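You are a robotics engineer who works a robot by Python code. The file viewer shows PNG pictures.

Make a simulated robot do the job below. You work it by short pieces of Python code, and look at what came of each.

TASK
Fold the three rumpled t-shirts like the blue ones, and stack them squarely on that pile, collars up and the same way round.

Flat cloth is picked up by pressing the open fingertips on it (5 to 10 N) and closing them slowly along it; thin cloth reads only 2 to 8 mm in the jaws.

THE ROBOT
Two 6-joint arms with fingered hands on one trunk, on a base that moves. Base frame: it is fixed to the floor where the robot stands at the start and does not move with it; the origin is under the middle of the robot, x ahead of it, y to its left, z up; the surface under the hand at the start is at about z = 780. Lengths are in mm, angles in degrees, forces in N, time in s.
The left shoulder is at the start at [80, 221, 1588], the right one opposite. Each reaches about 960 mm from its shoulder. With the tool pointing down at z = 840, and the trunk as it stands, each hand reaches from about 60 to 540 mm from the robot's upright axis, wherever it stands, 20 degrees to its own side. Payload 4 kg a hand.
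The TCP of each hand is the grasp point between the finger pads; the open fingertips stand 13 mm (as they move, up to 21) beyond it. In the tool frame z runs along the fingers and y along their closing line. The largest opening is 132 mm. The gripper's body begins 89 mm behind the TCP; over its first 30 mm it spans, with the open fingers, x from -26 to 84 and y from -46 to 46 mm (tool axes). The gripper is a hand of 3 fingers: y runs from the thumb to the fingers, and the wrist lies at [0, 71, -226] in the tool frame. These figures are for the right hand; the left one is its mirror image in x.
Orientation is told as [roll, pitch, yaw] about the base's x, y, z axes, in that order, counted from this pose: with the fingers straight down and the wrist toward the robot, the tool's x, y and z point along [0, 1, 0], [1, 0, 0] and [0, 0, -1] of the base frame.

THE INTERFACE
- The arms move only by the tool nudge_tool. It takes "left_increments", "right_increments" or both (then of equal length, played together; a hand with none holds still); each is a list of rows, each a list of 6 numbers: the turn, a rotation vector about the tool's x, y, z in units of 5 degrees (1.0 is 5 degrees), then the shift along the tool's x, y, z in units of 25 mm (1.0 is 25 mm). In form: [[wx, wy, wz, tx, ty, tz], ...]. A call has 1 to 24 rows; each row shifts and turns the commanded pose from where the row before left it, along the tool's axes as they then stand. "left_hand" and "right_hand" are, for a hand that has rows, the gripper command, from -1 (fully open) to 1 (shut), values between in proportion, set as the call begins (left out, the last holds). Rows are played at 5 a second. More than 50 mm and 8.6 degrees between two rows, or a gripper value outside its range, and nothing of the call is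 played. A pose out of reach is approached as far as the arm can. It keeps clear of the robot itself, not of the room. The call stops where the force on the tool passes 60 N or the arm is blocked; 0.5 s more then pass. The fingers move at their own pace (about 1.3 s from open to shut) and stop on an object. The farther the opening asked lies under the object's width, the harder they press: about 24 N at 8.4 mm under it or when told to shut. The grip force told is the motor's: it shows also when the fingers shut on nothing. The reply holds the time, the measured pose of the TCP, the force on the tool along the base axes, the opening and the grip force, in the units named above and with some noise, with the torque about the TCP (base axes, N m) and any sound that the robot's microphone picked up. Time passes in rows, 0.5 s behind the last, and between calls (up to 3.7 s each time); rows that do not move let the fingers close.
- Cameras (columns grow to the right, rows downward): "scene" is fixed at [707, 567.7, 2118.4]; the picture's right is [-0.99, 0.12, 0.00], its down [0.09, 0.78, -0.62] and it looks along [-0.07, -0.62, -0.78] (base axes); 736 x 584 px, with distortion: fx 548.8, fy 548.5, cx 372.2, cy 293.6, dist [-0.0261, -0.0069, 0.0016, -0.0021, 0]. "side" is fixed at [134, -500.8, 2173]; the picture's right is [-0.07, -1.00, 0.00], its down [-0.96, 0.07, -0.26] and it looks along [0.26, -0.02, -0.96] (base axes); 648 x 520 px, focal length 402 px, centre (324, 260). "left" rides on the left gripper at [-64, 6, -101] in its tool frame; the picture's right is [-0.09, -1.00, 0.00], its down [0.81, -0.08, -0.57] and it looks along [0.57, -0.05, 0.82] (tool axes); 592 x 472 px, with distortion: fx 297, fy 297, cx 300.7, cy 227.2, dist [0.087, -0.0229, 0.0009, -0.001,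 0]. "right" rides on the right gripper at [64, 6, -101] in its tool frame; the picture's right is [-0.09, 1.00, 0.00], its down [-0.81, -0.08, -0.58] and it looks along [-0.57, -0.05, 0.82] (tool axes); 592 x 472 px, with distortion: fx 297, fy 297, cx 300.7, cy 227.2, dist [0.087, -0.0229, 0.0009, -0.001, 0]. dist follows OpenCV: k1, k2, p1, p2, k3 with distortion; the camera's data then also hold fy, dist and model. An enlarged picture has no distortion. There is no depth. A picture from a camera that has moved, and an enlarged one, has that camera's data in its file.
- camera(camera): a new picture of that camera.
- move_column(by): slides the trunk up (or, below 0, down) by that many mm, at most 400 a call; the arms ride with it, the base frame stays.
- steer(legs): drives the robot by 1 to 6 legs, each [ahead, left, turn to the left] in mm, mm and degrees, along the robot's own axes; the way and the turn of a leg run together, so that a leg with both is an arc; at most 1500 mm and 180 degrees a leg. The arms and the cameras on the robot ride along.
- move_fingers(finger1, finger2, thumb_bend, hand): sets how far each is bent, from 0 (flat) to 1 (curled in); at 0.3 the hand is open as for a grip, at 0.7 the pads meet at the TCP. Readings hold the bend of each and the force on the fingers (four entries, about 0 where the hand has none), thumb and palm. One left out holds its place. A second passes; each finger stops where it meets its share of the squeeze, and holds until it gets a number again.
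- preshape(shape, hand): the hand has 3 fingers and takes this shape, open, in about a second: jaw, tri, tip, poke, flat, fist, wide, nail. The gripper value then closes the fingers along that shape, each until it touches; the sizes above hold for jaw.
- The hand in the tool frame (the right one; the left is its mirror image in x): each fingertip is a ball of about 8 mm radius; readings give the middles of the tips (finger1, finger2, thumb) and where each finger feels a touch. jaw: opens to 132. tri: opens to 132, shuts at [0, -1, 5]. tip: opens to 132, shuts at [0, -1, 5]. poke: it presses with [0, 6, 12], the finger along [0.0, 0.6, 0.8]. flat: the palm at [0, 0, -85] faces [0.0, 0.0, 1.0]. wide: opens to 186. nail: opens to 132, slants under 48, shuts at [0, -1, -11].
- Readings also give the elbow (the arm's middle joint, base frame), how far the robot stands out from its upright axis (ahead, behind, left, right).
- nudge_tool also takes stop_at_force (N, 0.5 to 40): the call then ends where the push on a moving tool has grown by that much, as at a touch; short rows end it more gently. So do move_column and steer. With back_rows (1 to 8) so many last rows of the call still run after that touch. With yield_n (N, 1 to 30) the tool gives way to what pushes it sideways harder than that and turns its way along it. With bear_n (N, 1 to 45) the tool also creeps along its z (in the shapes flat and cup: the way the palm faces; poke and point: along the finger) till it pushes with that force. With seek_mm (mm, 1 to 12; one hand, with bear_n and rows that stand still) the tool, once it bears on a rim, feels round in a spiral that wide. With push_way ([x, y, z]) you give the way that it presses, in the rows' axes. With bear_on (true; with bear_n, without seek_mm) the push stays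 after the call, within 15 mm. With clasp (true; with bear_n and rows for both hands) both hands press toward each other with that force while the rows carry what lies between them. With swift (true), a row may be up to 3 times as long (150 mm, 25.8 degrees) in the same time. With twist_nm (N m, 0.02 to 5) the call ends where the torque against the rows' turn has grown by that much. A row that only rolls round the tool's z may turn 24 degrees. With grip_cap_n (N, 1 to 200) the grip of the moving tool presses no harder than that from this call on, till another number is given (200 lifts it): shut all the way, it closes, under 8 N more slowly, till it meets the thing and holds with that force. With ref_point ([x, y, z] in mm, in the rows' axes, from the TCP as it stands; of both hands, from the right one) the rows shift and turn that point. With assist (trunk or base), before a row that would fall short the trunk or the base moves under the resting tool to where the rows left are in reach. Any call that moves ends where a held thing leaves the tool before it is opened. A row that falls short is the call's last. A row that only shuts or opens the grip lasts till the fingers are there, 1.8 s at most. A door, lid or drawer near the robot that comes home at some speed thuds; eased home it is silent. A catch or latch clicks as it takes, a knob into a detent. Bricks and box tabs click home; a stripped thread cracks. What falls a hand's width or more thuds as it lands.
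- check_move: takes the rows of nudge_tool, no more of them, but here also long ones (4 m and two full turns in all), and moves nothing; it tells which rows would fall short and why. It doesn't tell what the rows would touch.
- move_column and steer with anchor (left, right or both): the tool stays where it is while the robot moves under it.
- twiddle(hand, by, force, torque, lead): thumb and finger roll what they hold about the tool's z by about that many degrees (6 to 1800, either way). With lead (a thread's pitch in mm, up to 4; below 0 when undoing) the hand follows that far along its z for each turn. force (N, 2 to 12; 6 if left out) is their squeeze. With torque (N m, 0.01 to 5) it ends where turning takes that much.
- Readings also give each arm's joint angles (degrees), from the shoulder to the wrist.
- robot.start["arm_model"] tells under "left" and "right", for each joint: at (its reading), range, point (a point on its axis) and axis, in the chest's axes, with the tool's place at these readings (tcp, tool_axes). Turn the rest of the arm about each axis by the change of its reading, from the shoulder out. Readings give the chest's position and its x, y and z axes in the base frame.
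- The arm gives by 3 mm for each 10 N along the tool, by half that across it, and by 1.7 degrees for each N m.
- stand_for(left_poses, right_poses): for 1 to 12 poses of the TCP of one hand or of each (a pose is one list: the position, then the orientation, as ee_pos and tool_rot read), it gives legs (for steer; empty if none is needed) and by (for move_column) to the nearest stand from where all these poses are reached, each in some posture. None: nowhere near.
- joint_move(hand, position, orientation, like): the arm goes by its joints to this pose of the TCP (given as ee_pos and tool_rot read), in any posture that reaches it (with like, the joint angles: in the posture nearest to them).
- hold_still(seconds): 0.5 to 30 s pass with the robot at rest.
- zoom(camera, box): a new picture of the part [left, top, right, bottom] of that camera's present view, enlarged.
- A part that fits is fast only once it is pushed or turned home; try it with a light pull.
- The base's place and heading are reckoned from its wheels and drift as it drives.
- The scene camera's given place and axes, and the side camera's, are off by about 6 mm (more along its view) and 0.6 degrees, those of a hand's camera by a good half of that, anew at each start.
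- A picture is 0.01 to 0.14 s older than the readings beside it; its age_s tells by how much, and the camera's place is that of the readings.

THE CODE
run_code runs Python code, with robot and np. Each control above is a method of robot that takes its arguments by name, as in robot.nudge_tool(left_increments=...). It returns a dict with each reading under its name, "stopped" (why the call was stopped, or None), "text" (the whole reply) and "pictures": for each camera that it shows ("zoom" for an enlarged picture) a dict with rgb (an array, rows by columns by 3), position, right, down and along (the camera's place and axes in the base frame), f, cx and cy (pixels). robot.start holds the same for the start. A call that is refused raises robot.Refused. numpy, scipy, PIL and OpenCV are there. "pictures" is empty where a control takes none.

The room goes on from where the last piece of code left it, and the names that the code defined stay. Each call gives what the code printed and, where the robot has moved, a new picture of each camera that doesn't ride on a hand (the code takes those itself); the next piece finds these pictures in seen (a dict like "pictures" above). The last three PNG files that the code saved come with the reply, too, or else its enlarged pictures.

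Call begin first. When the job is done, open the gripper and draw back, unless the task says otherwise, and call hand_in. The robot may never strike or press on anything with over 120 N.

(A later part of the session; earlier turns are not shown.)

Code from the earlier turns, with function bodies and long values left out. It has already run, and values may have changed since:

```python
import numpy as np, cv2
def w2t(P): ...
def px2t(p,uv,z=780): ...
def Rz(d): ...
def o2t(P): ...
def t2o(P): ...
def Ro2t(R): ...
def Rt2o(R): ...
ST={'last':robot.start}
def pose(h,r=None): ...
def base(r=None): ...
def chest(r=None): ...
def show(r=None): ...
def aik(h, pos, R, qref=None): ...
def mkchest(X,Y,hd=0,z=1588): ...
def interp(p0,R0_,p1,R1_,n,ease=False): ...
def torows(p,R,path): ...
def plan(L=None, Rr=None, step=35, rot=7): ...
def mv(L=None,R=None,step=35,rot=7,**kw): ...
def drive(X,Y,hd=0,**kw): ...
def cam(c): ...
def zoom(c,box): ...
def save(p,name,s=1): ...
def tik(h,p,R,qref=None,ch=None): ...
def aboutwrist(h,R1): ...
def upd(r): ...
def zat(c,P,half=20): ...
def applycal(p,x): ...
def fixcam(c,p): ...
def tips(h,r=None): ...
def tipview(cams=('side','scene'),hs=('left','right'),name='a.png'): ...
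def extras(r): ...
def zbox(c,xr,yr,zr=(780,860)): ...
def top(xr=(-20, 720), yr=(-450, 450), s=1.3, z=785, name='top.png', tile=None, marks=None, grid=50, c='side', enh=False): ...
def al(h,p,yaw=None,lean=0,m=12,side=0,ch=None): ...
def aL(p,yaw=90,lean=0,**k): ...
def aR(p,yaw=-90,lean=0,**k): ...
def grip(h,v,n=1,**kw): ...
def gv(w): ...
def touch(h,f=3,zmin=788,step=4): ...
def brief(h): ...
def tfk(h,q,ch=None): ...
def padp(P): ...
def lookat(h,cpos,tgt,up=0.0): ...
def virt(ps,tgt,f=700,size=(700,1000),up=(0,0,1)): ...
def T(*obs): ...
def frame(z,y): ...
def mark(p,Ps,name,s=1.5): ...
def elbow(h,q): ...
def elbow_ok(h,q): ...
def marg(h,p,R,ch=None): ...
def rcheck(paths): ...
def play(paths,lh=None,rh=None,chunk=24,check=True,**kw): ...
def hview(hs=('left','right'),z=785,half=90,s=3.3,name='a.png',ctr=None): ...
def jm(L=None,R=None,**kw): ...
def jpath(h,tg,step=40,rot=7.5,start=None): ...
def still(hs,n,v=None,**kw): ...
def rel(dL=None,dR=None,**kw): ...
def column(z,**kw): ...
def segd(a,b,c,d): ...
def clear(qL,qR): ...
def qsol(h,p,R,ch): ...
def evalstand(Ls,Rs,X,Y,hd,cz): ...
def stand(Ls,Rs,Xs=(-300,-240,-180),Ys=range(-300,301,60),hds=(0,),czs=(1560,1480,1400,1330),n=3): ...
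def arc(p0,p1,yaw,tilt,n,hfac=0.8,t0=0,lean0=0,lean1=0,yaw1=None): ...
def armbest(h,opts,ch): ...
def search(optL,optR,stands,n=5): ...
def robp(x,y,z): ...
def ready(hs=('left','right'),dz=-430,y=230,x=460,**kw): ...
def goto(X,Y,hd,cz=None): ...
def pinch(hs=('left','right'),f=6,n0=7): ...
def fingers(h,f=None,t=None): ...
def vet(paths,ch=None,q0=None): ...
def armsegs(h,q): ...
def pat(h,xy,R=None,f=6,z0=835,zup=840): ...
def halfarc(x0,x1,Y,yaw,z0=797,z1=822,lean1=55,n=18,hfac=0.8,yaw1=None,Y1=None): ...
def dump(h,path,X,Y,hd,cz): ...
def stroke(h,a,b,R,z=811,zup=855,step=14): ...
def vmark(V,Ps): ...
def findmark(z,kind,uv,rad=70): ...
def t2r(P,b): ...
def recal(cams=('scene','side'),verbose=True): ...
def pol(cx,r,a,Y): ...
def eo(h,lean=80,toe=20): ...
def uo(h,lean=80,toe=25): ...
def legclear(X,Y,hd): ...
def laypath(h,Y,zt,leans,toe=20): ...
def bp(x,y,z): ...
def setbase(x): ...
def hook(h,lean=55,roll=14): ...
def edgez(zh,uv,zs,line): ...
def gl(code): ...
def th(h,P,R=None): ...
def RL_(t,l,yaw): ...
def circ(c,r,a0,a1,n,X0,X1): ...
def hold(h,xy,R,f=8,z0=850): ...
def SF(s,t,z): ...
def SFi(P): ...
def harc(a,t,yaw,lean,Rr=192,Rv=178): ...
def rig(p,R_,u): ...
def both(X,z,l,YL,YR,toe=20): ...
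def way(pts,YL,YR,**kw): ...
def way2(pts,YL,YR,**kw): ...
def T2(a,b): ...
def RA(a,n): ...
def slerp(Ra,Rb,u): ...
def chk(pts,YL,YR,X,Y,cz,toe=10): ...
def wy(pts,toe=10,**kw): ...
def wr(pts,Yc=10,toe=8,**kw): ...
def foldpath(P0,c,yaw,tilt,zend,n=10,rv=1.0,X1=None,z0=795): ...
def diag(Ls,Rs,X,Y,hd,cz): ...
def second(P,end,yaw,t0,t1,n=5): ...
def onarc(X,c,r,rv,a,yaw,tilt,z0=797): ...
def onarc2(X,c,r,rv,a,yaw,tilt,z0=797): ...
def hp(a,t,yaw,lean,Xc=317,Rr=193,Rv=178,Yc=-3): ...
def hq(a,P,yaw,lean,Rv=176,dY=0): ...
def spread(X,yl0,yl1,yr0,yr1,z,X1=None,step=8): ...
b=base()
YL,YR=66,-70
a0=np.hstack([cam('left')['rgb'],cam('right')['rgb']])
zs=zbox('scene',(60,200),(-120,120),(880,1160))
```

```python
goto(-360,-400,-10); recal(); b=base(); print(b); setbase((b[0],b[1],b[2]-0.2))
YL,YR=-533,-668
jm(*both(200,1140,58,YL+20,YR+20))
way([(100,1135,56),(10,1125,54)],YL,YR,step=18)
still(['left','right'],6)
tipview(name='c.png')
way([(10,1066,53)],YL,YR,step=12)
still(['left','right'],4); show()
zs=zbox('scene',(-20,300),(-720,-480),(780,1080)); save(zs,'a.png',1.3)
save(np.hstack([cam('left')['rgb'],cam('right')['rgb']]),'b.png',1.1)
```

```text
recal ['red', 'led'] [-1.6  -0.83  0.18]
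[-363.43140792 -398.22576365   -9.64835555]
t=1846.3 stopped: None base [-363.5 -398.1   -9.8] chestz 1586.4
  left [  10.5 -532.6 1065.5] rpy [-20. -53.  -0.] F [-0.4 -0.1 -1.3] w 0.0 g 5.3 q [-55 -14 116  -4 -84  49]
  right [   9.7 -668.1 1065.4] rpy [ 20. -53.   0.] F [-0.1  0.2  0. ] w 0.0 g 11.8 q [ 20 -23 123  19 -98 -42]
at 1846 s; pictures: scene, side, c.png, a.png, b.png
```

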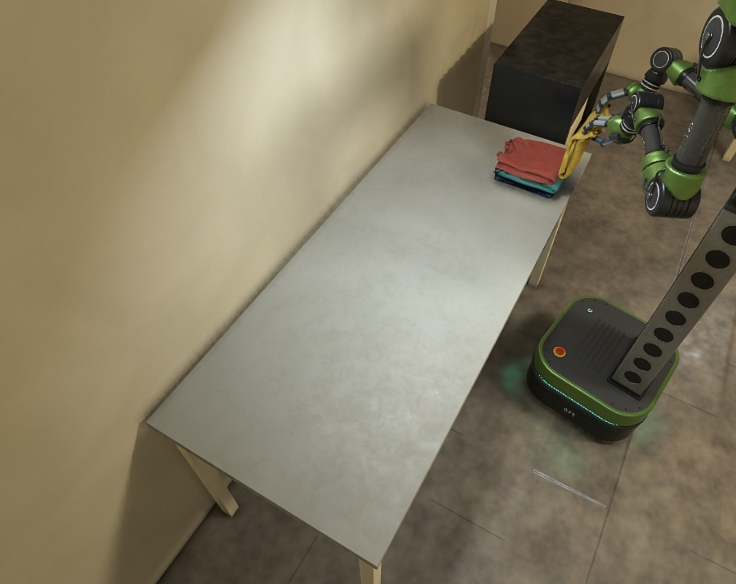

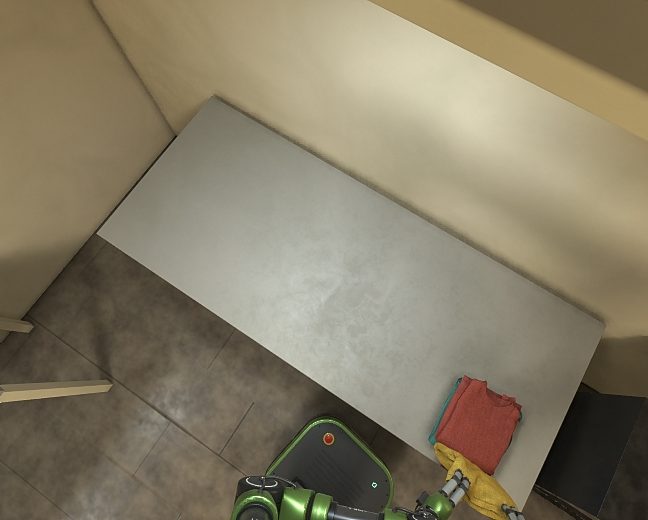

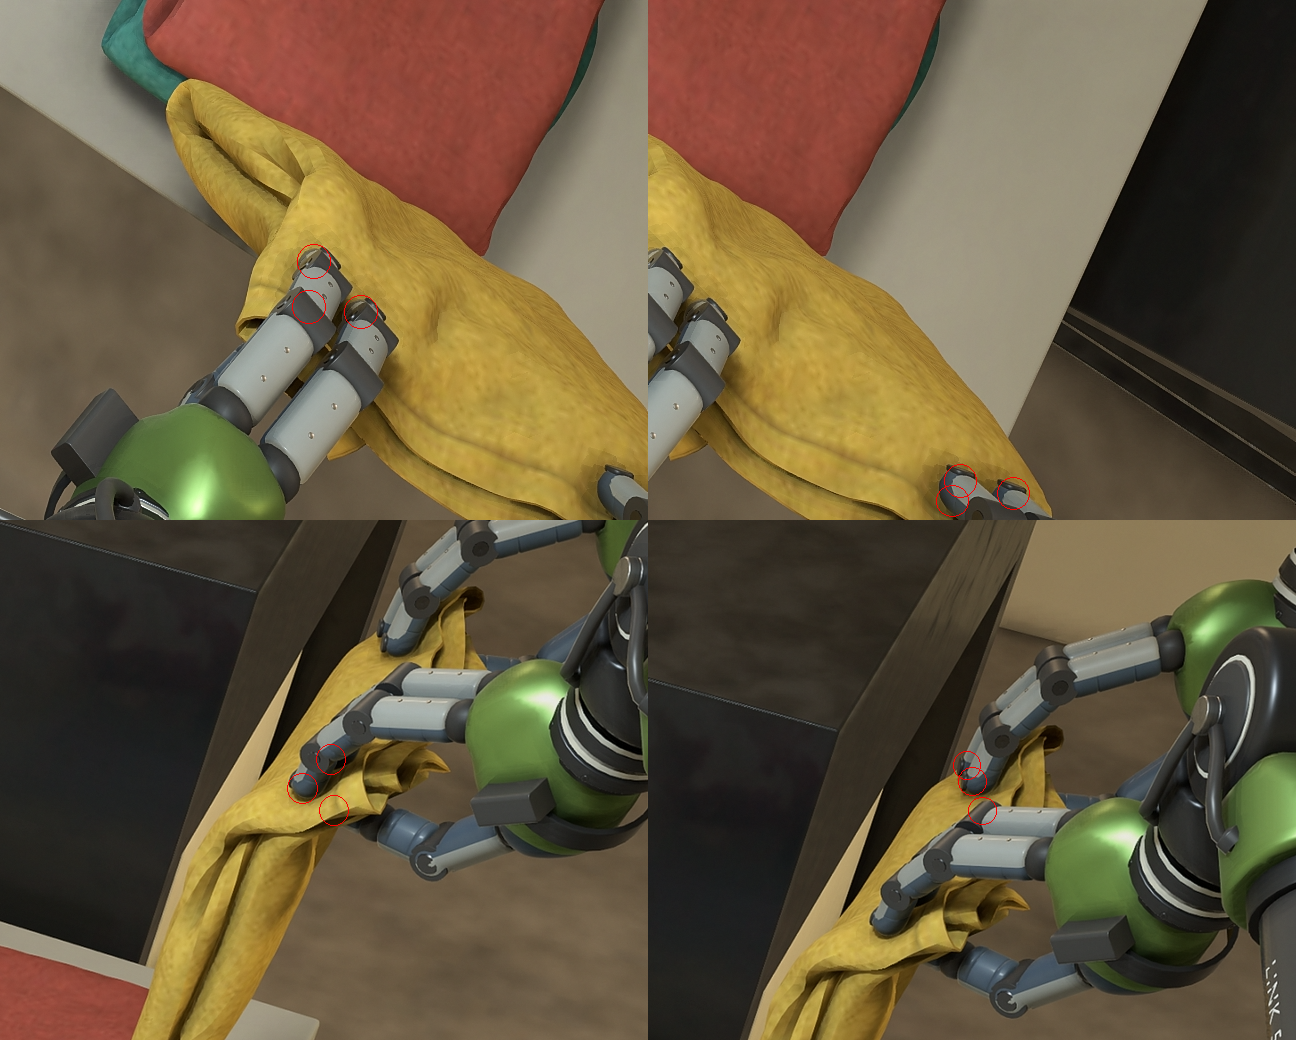

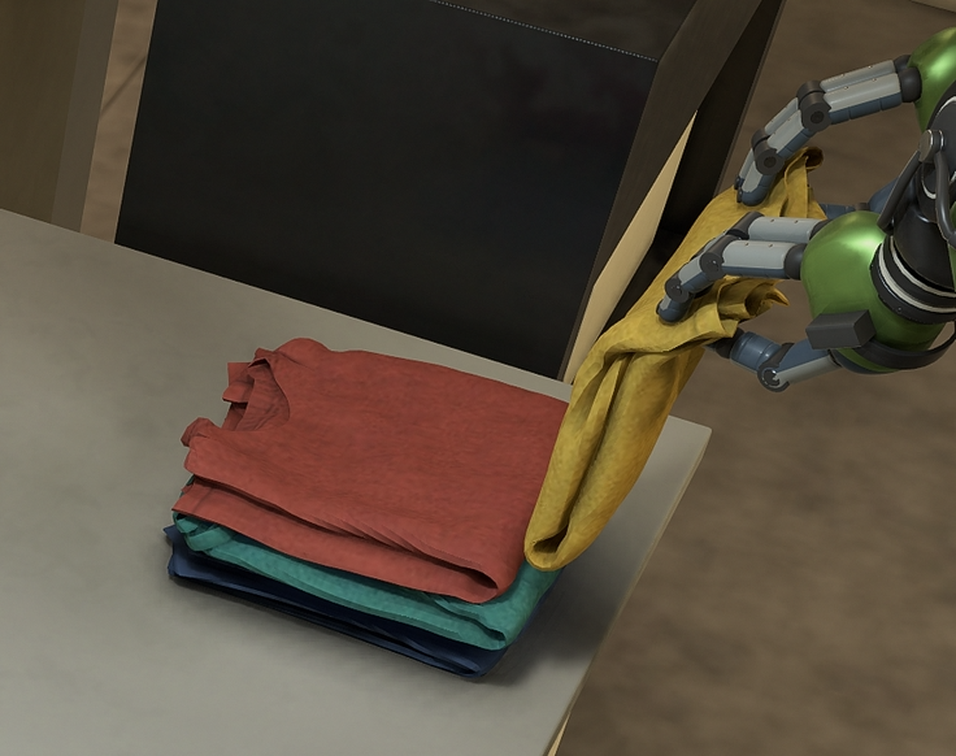

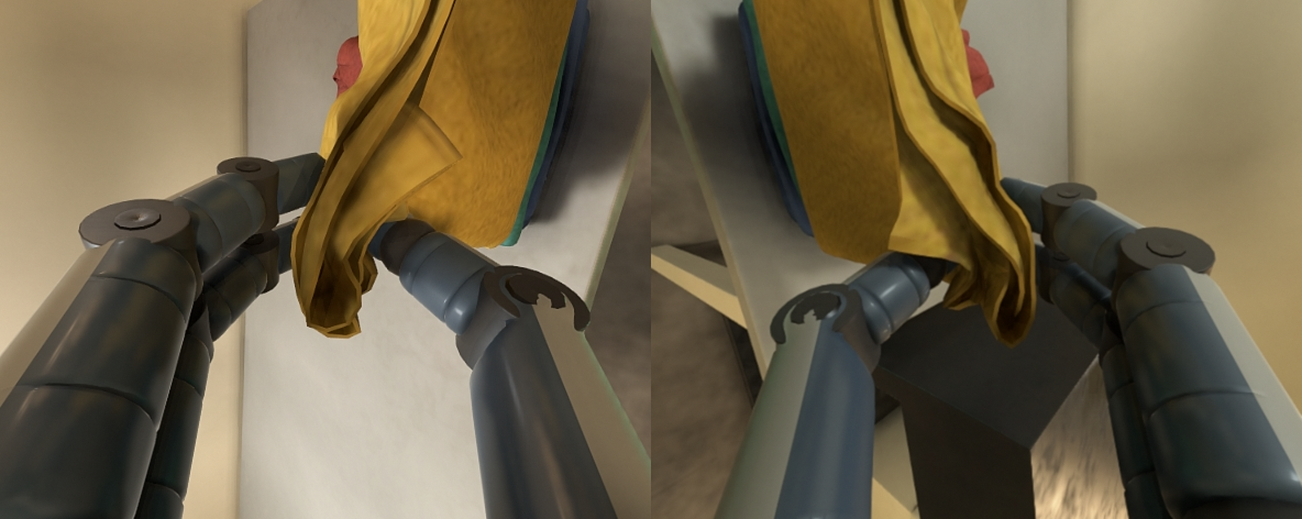

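```python
show(); print(YL,YR)
zs=zbox('scene',(0,130),(-600,-480),(820,940)); save(zs,'a.png',1.2)
zd=zbox('side',(0,130),(-600,-470),(830,930)); save(zd,'b.png',1.3)
```

```text
t=1846.3 stopped: None base [-363.5 -398.1   -9.8] chestz 1586.4
  left [  10.5 -532.6 1065.5] rpy [-20. -53.  -0.] F [-0.4 -0.1 -1.3] w 0.0 g 5.3 q [-55 -14 116  -4 -84  49]
  right [   9.7 -668.1 1065.4] rpy [ 20. -53.   0.] F [-0.1  0.2  0. ] w 0.0 g 11.8 q [ 20 -23 123  19 -98 -42]
-533 -668
at 1846 s; pictures: a.png, b.png
```

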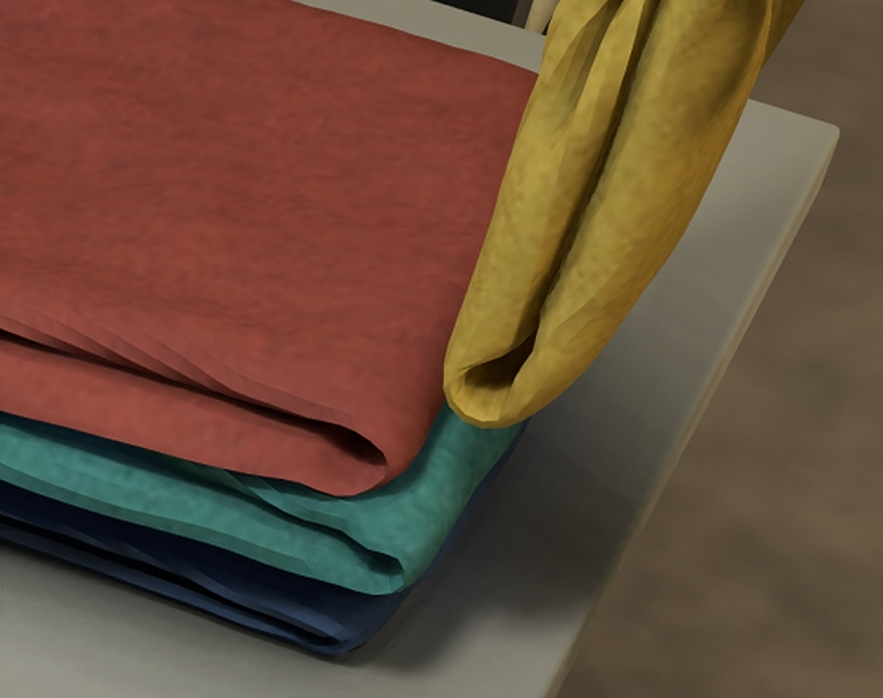

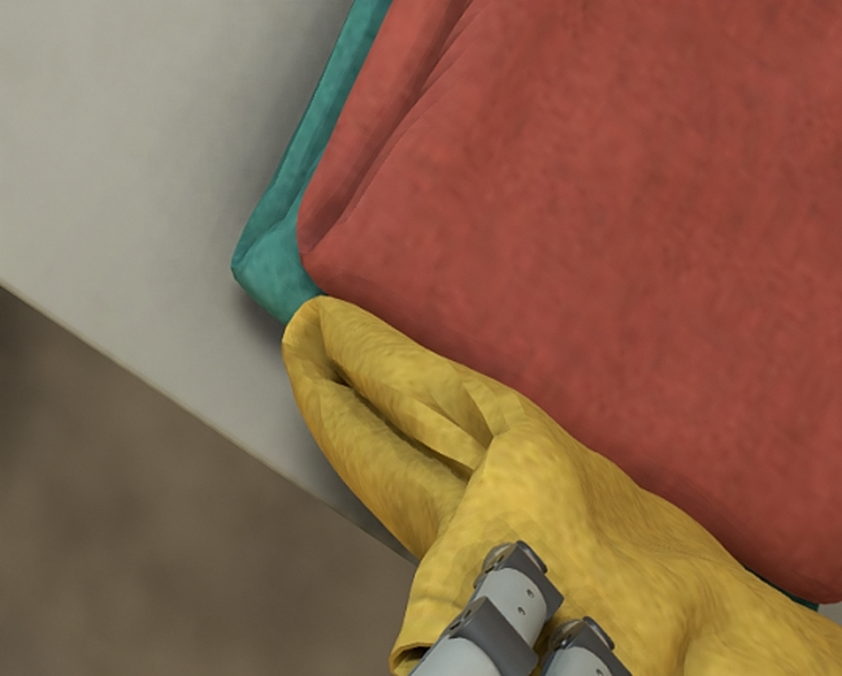

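```python
T((zs,(485/1.2,422/1.2)),(zd,(295/1.3,322/1.3)))
T((zs,(386/1.2,465/1.2)),(zd,(305/1.3,262/1.3)))
T((zs,(402/1.2,578/1.2)),(zd,(234/1.3,270/1.3)))
```

```text
[  42. -503.  888.] [1.6 1.6]
[  62. -505.  862.] [1.4 1.4]
[  47. -496.  831.] [0.7 0.7]
at 1846 s; pictures: none, as the robot has not moved
```

```python
way([(12,1056,52),(38,1047,50),(75,1035,44)],YL,YR,step=8)
still(['left','right'],2)
zs=zbox('scene',(0,260),(-700,-480),(800,1040)); save(zs,'a.png',1.2)
way([(105,1020,40),(130,1005,36)],YL,YR,step=8)
still(['left','right'],2); show()
zs=zbox('scene',(0,260),(-700,-480),(800,1010)); save(zs,'b.png',1.2)
zd=zbox('side',(0,200),(-700,-470),(830,930)); save(zd,'c.png',1.3)
```

```text
t=1852.6 stopped: None base [-363.5 -398.1   -9.8] chestz 1586.6
  left [ 128.8 -531.3 1005.2] rpy [-20. -36.   0.] F [ 0.1 -0.4  0.1] w 0.0 g 5.6 q [-31   3  94  16 -91  29]
  right [ 130.3 -667.3 1004.5] rpy [ 20. -36.   0.] F [-0.6  0.1 -0.4] w 0.0 g 12.0 q [   7    2   95   13 -107  -27]
at 1854 s; pictures: scene, side, a.png, b.png, c.png
```

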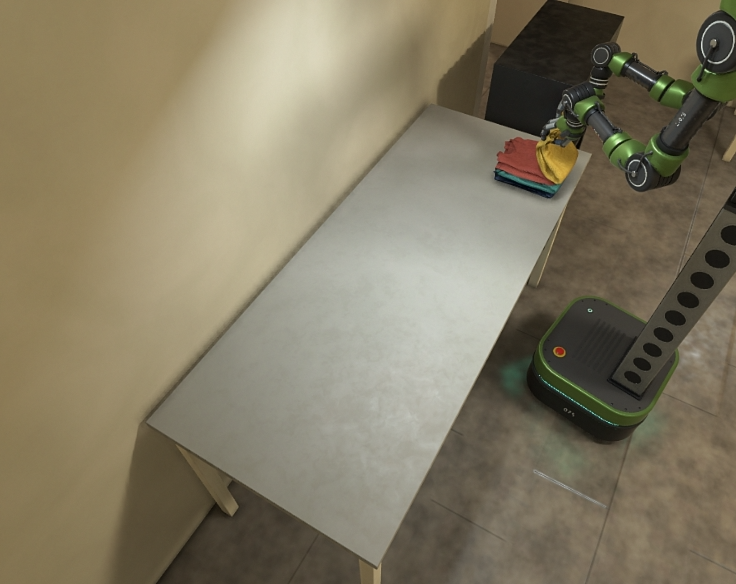

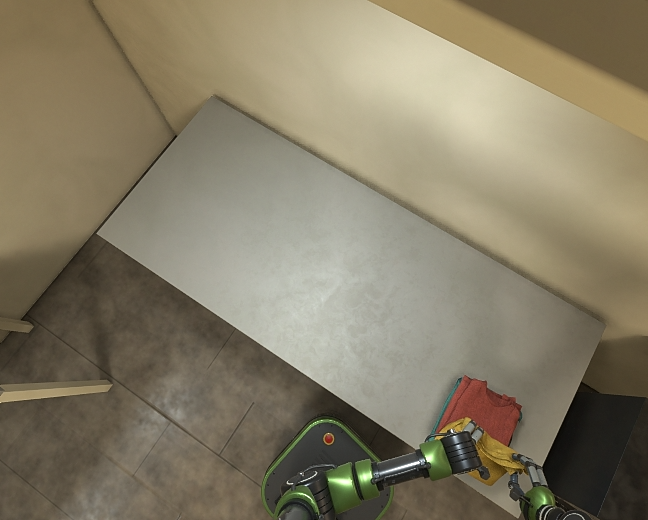

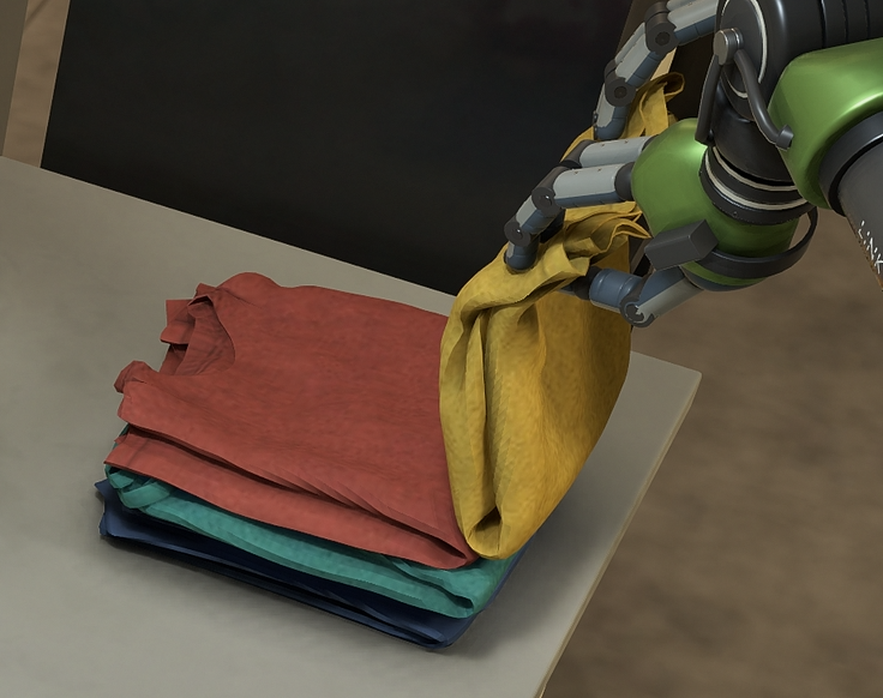

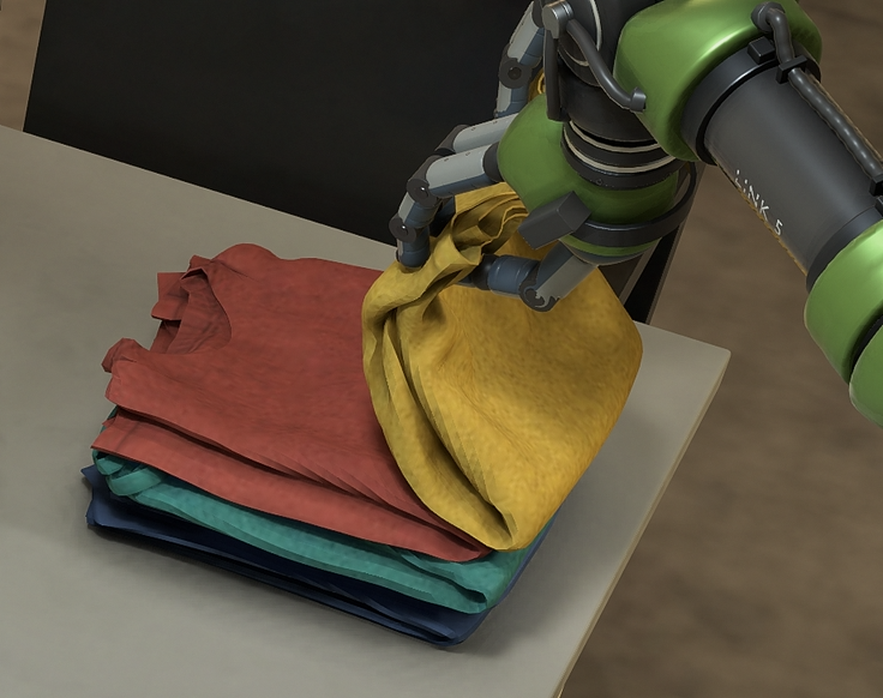

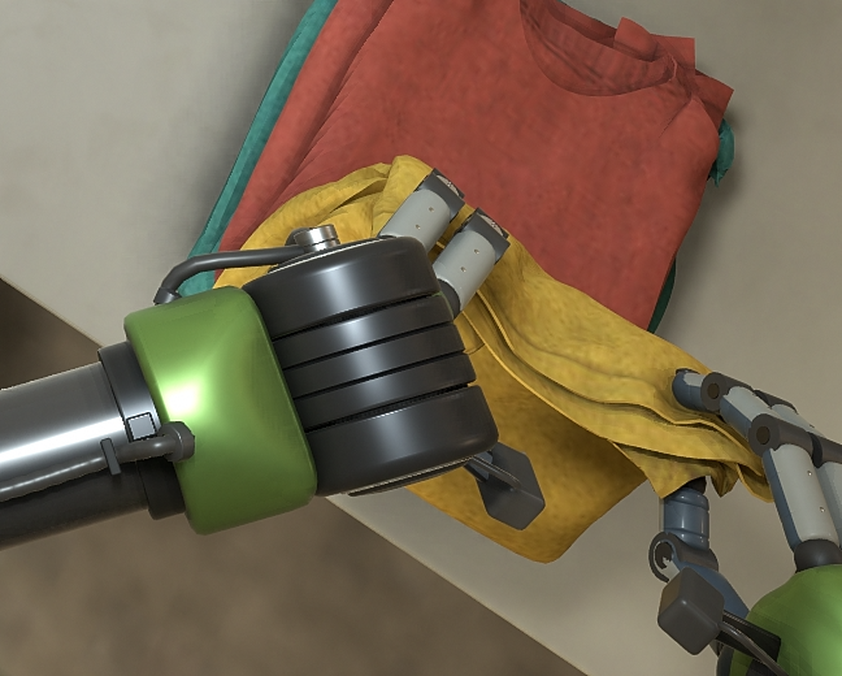

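```python
T((zs,(642/1.2,352/1.2)),(zd,(548/1.3,560/1.3)))
def atY(p,uv,Y):
    a=px2t(p,uv,800); c=px2t(p,uv,900); u=(Y-a[1])/(c[1]-a[1]); return (a+u*(c-a)).round()
print(atY(zs,np.array([515,540])/1.2,-503))
for st in [(-215,-400,-10),(-170,-400,-10),(-150,-420,-15),(-215,-430,-20),(-260,-400,-10),(-300,-440,-5),(-330,-480,0)]:
    out=[]
    for P in [(150,1000,34),(185,940,18),(210,908,9),(217,903,4),(250,910,12),(272,912,16)]:
        a,c=both(*P,YL,YR); m,cl=evalstand([(np.array(a[0],float),a[1])],[(np.array(c[0],float),c[1])],*st,1586); out.append(round(float(m),1))
    print(st,out,round(legclear(*st)))
```

```text
[  36. -700.  865.] [1.2 1.2]
[  45. -503.  871.]
(-215, -400, -10) [5.1, -1.0, -1.0, -1.0, 3.2, 6.8] 75
(-170, -400, -10) [5.7, -1.0, -1.0, -1.0, 0.5, 4.0] 60
(-150, -420, -15) [7.1, -1.0, -1.0, -1.0, 0.7, 4.3] 28
(-215, -430, -20) [6.4, 1.1, 2.1, 1.7, 6.9, 10.8] 56
(-260, -400, -10) [5.0, 0.7, 2.4, 2.5, 7.5, 11.4] 99
(-300, -440, -5) [6.5, 2.2, 4.3, 5.1, 10.0, 14.1] 94
(-330, -480, 0) [8.0, 3.4, 5.8, -1.0, 11.8, -1.0] 89
at 1854 s; pictures: none, as the robot has not moved
```

```python
Ps=[(130,1005,36),(150,1000,36),(168,968,28),(190,936,19),(208,912,11),(217,903,6),(250,910,13),(272,912,17)]
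res=[]
for X in (-280,-310,-340,-365):
  for Y in (-400,-440,-480,-520):
    for hd in (0,-10,-20):
        if legclear(X,Y,hd)<40: continue
        W=[both(*P,YL,YR) for P in Ps]
        m,cl=evalstand([(np.array(a[0],float),a[1]) for a,c in W],[(np.array(c[0],float),c[1]) for a,c in W],X,Y,hd,1586)
        if m>0: res.append((round(float(m),1),round(float(cl)),X,Y,hd,round(legclear(X,Y,hd))))
for r_ in sorted(res)[::-1][:10]: print(r_)
print([k for k in robot.start.keys()])
print({k:v for k,v in ST['last'].items() if 'col' in k or 'trunk' in k})
```

```text
(7.8, 43, -310, -520, -10, 73)
(7.3, 43, -280, -480, -20, 87)
(6.9, 43, -340, -520, 0, 78)
(6.5, 43, -280, -440, -20, 103)
(6.5, 43, -310, -480, -10, 87)
(6.1, 43, -280, -520, -10, 44)
(5.7, 43, -310, -440, -10, 107)
(5.5, 43, -280, -520, -20, 73)
(5.2, 43, -310, -400, -10, 132)
(5.0, 43, -310, -520, 0, 51)
['stopped', 'text', 'time_s', 'left_ee_pos', 'left_tool_rot', 'left_ft_force', 'left_moment', 'left_gripper_width', 'left_finger_force', 'left_shape', 'left_bend', 'left_finger forces', 'left_fingertips', 'left_joint angles', 'left_elbow', 'right_ee_pos', 'right_tool_rot', 'right_ft_force', 'right_moment', 'right_gripper_width', 'right_finger_force', 'right_shape', 'right_bend', 'right_finger forces', 'right_fingertips', 'right_joint angles', 'right_elbow', 'trunk travel left (down, up)', 'robot x, y, heading', 'stands out', 'chest position', 'chest axes', 'pictures', 'arm_model']
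{'trunk travel left (down, up)': [-840.0, 0.0]}
at 1854 s; pictures: none, as the robot has not moved
```

```python
b=base(); drive(-305,-490,b[2],anchor='both')
recal(); b=base(); setbase((b[0],b[1],b[2]-0.2)); show()
print(w2t(ST['last']['right_elbow']).round())
tipview(cams=('side',),name='c.png')
way([(146,1000,36)],YL,YR,step=6)
still(['left','right'],2)
zs=zbox('scene',(0,260),(-700,-480),(800,1010)); save(zs,'a.png',1.2)
zd=zbox('side',(0,200),(-700,-470),(830,930)); save(zd,'b.png',1.3)
```

```text
recal ['red', 'led'] [-5.27 -6.12  0.18]
t=1856.5 stopped: None base [-305.5 -490.7   -9.8] chestz 1587.8
  left [ 124.7 -535.3 1004.6] rpy [-21. -36.   0.] F [-1.  1.  0.] w 0.0 g 5.5 q [-24 -13 110  16 -93  23]
  right [ 126.4 -671.5 1004.4] rpy [ 20. -36.   0.] F [-0.3  0.  -0.7] w 0.0 g 11.8 q [  -5   -9  106   15 -104  -14]
[-240. -710. 1210.]
at 1858 s; pictures: scene, side, c.png, a.png, b.png
```

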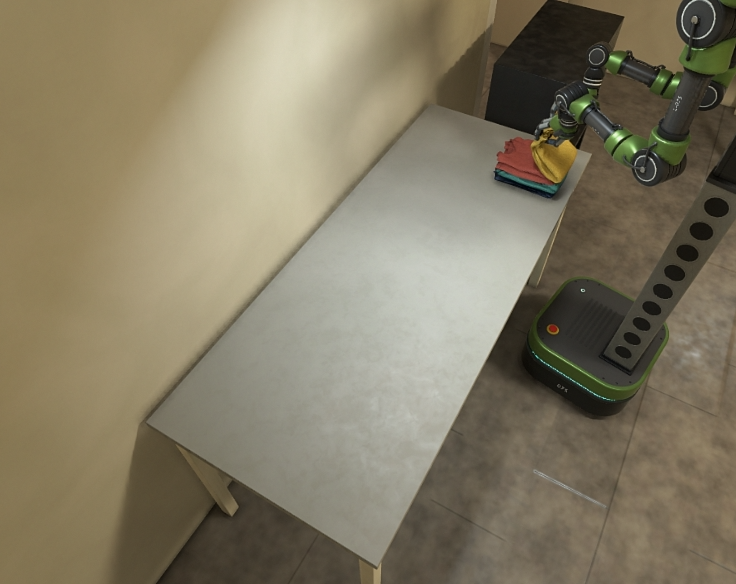

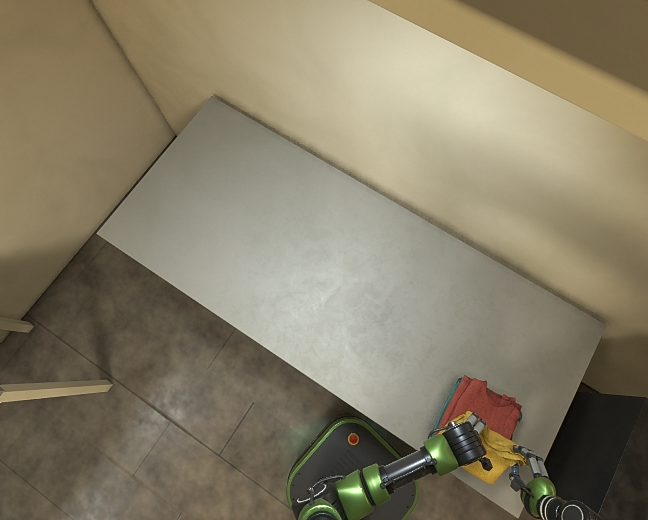

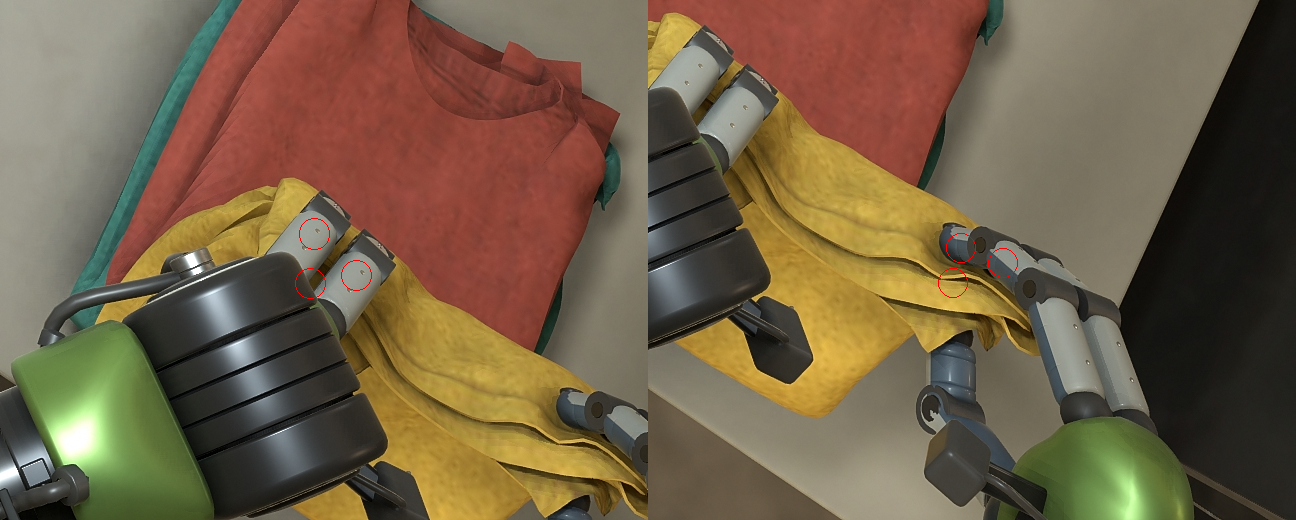

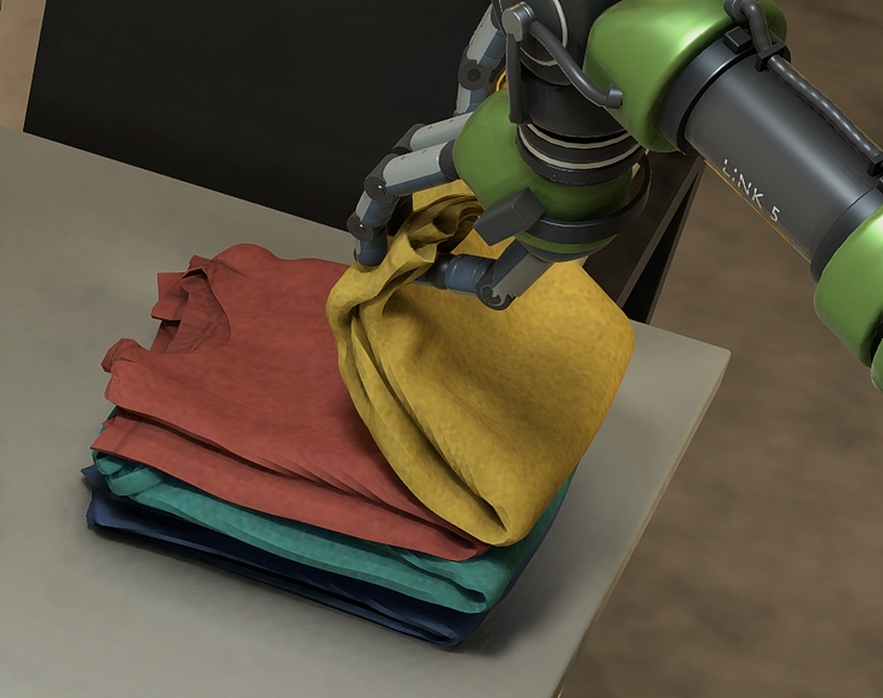

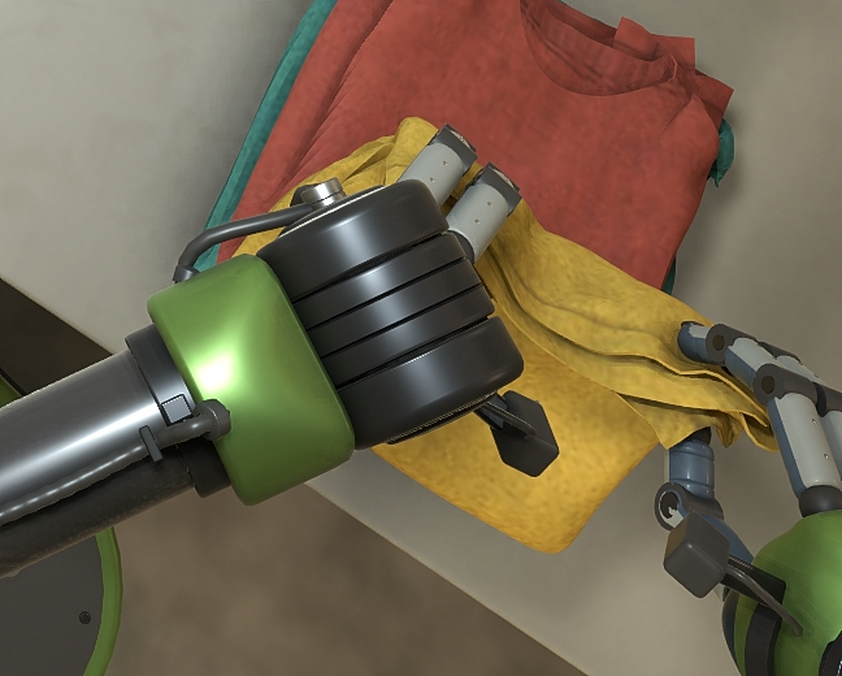

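```python
way([(166,971,29),(188,939,20)],YL,YR,step=8)
still(['left','right'],1)
zs=zbox('scene',(0,300),(-700,-480),(800,970)); save(zs,'a.png',1.2)
way([(205,916,12),(216,905,6)],YL,YR,step=6)
still(['left','right'],2); show()
zs=zbox('scene',(0,300),(-700,-480),(800,970)); save(zs,'b.png',1.2)
zd=zbox('side',(0,300),(-720,-470),(830,930)); save(zd,'c.png',1.3)
```

```text
t=1866.0 stopped: None base [-305.6 -490.6   -9.8] chestz 1587.5
  left [ 215.7 -532.   904.8] rpy [-20.  -6.   0.] F [-0.8 -0.6 -0.3] w 0.0 g 5.3 q [ -10   19   57   27 -103   12]
  right [ 218.2 -668.5  904.8] rpy [20. -6. -0.] F [-0.9 -0.   0.5] w 0.0 g 12.1 q [  -8   31   38   14 -104  -11]
at 1866 s; pictures: scene, side, a.png, b.png, c.png
```

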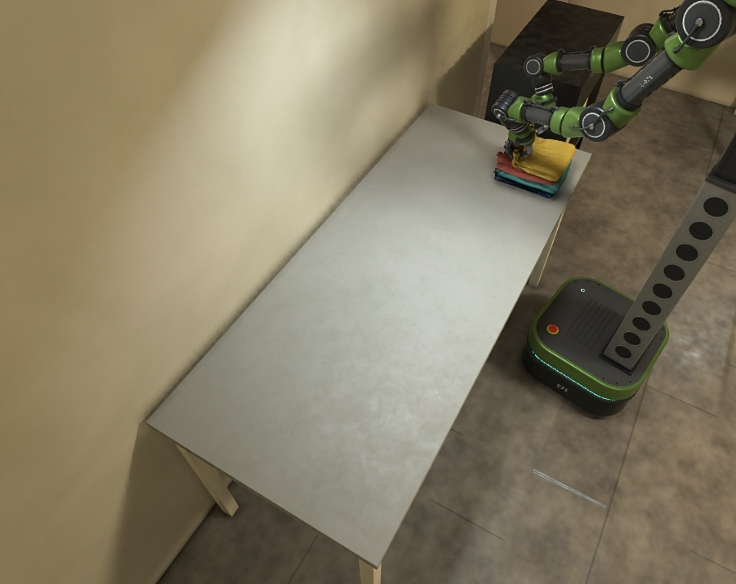

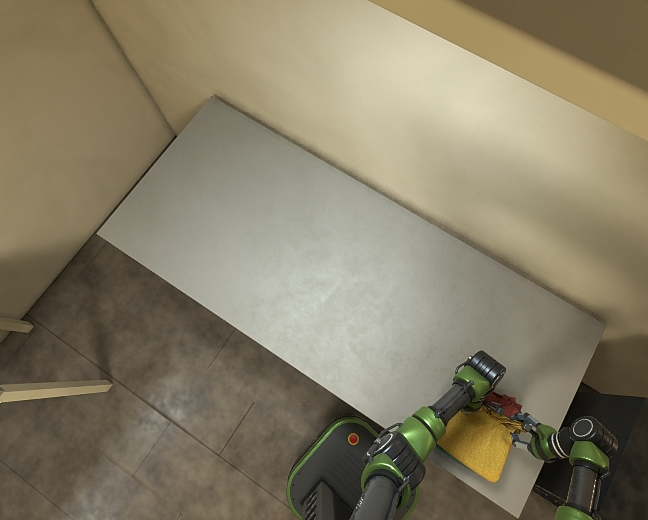

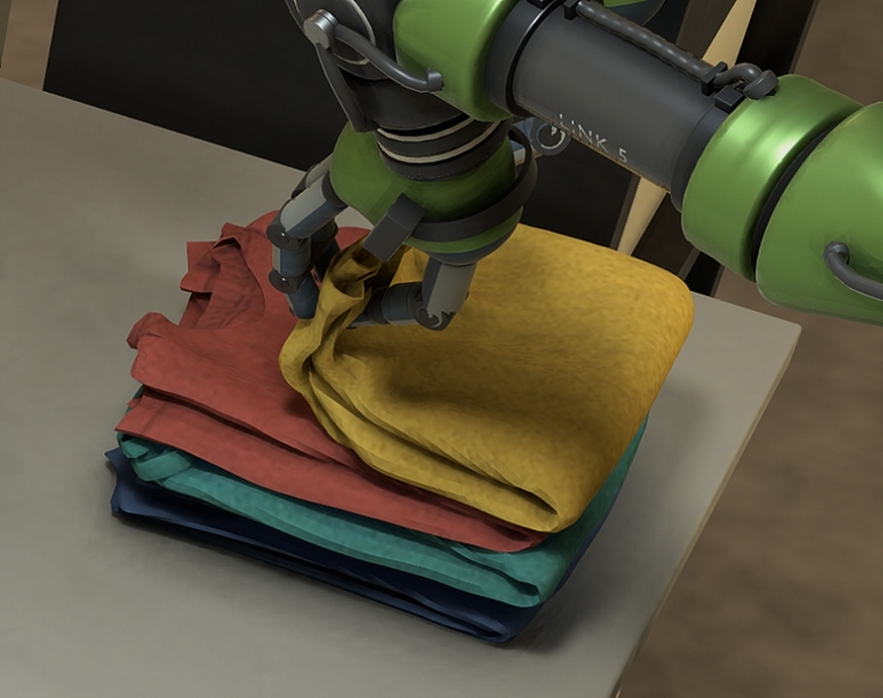

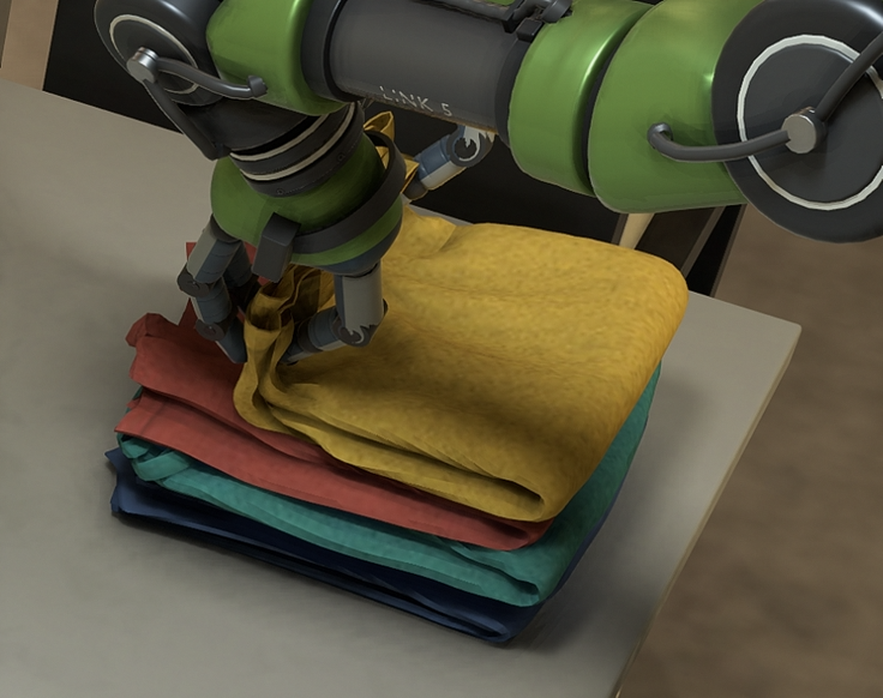

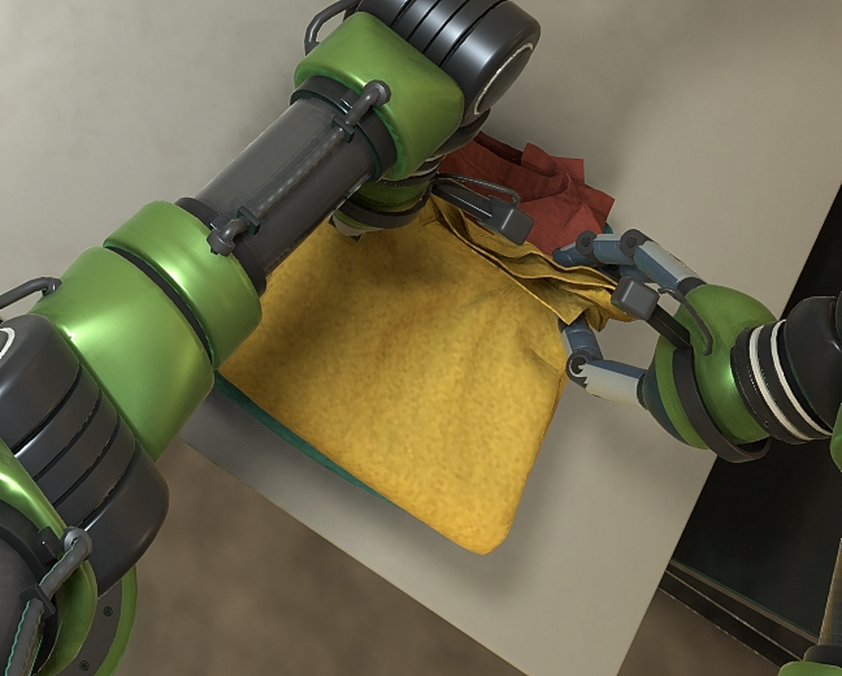

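```python
for h in ('left','right'):
    try: fingers(h,f=0.33,t=0.68)
    except Exception as e: print(h,'ERR',e)
zs=zbox('scene',(0,300),(-700,-480),(800,970)); save(zs,'a.png',1.2)
way2([(246,908,12),(266,909,16)],YL,YR,step=6)
zs=zbox('scene',(0,300),(-700,-480),(800,970)); save(zs,'b.png',1.2)
way2([(274,938,25),(244,1005,39)],YL,YR,step=12)
show()
zs=zbox('scene',(0,300),(-700,-480),(800,930)); save(zs,'c.png',1.3)
```

```text
t=1876.6 stopped: None base [-305.6 -490.6   -9.8] chestz 1586.3
  left [ 243.4 -532.7 1005.6] rpy [-20. -39.   0.] F [ 0.4 -0.1  0.4] w 67.3 g 0.0 q [-15   1  96  15 -92  13]
  right [ 244.1 -668.6 1005.4] rpy [ 20. -39.   0.] F [-0.3 -0.2  0.3] w 67.7 g 0.0 q [ -7   7  88  15 -98 -13]
at 1877 s; pictures: scene, side, a.png, b.png, c.png
```

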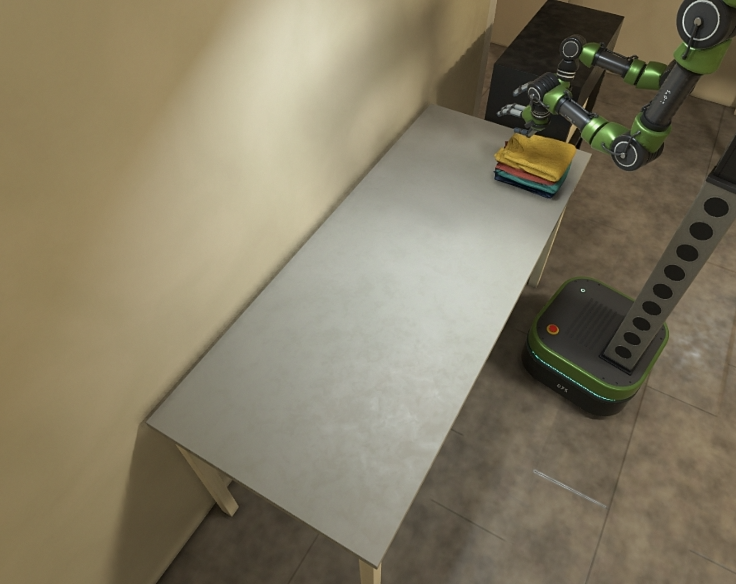

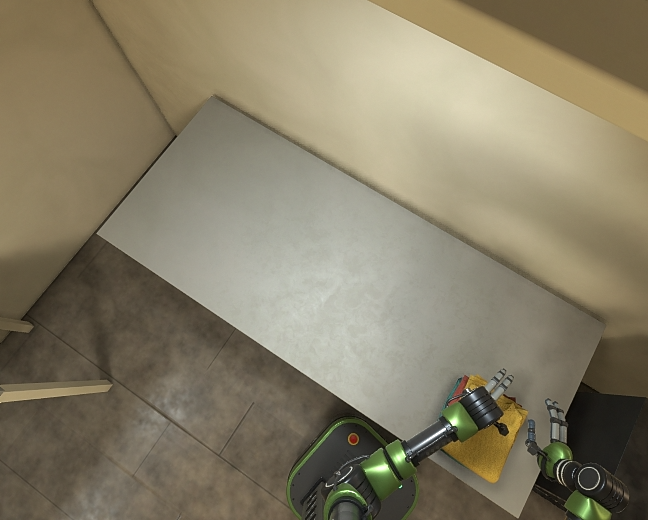

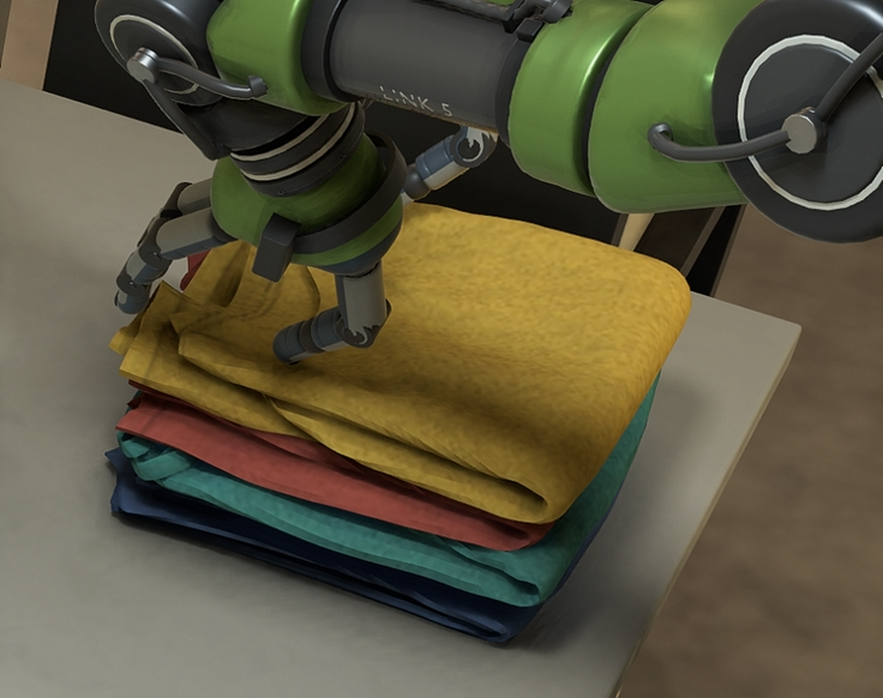

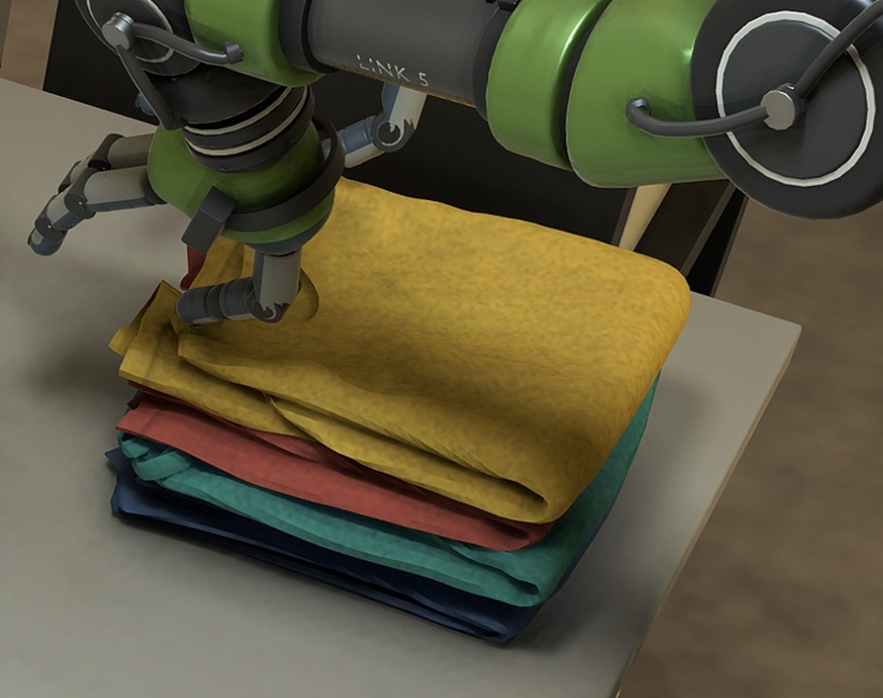

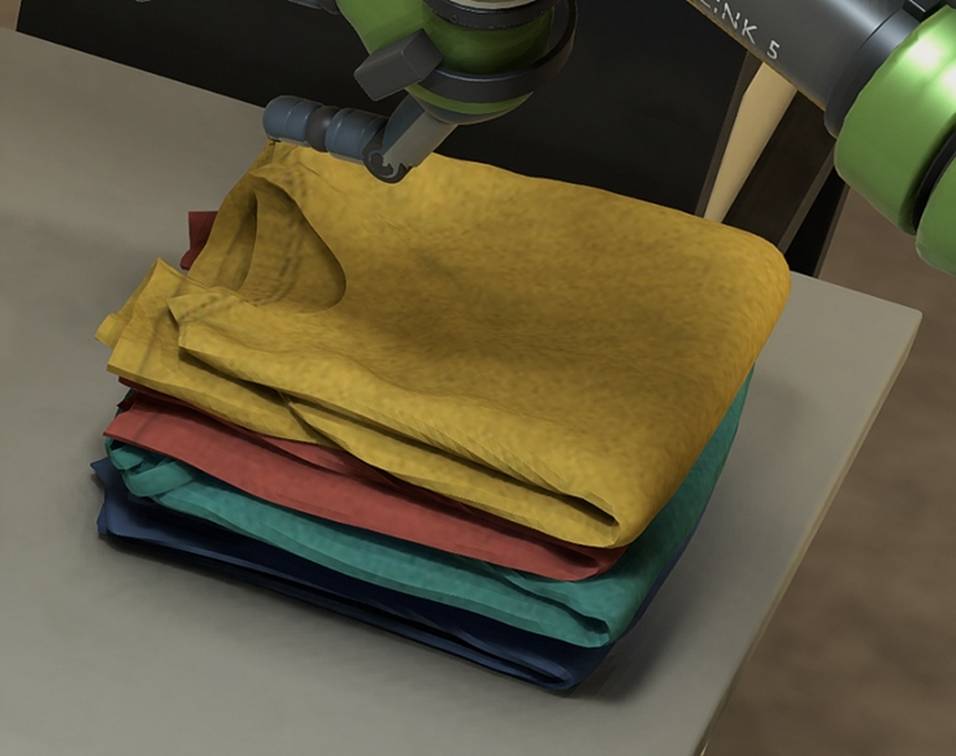

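```python
way2([(200,1060,48)],YL,YR,step=25)
goto(-560,-330,0); recal()
top((-20,340),(-780,-420),2.4,888,'a.png')
zs=zbox('scene',(20,310),(-710,-480),(780,910)); save(zs,'b.png',1.3)
zd=zbox('side',(20,310),(-710,-480),(780,910)); save(zd,'c.png',1.3)
```

```text
recal ['red', 'led'] [3.05 7.89 0.04]
at 1881 s; pictures: scene, side, a.png, b.png, c.png
```

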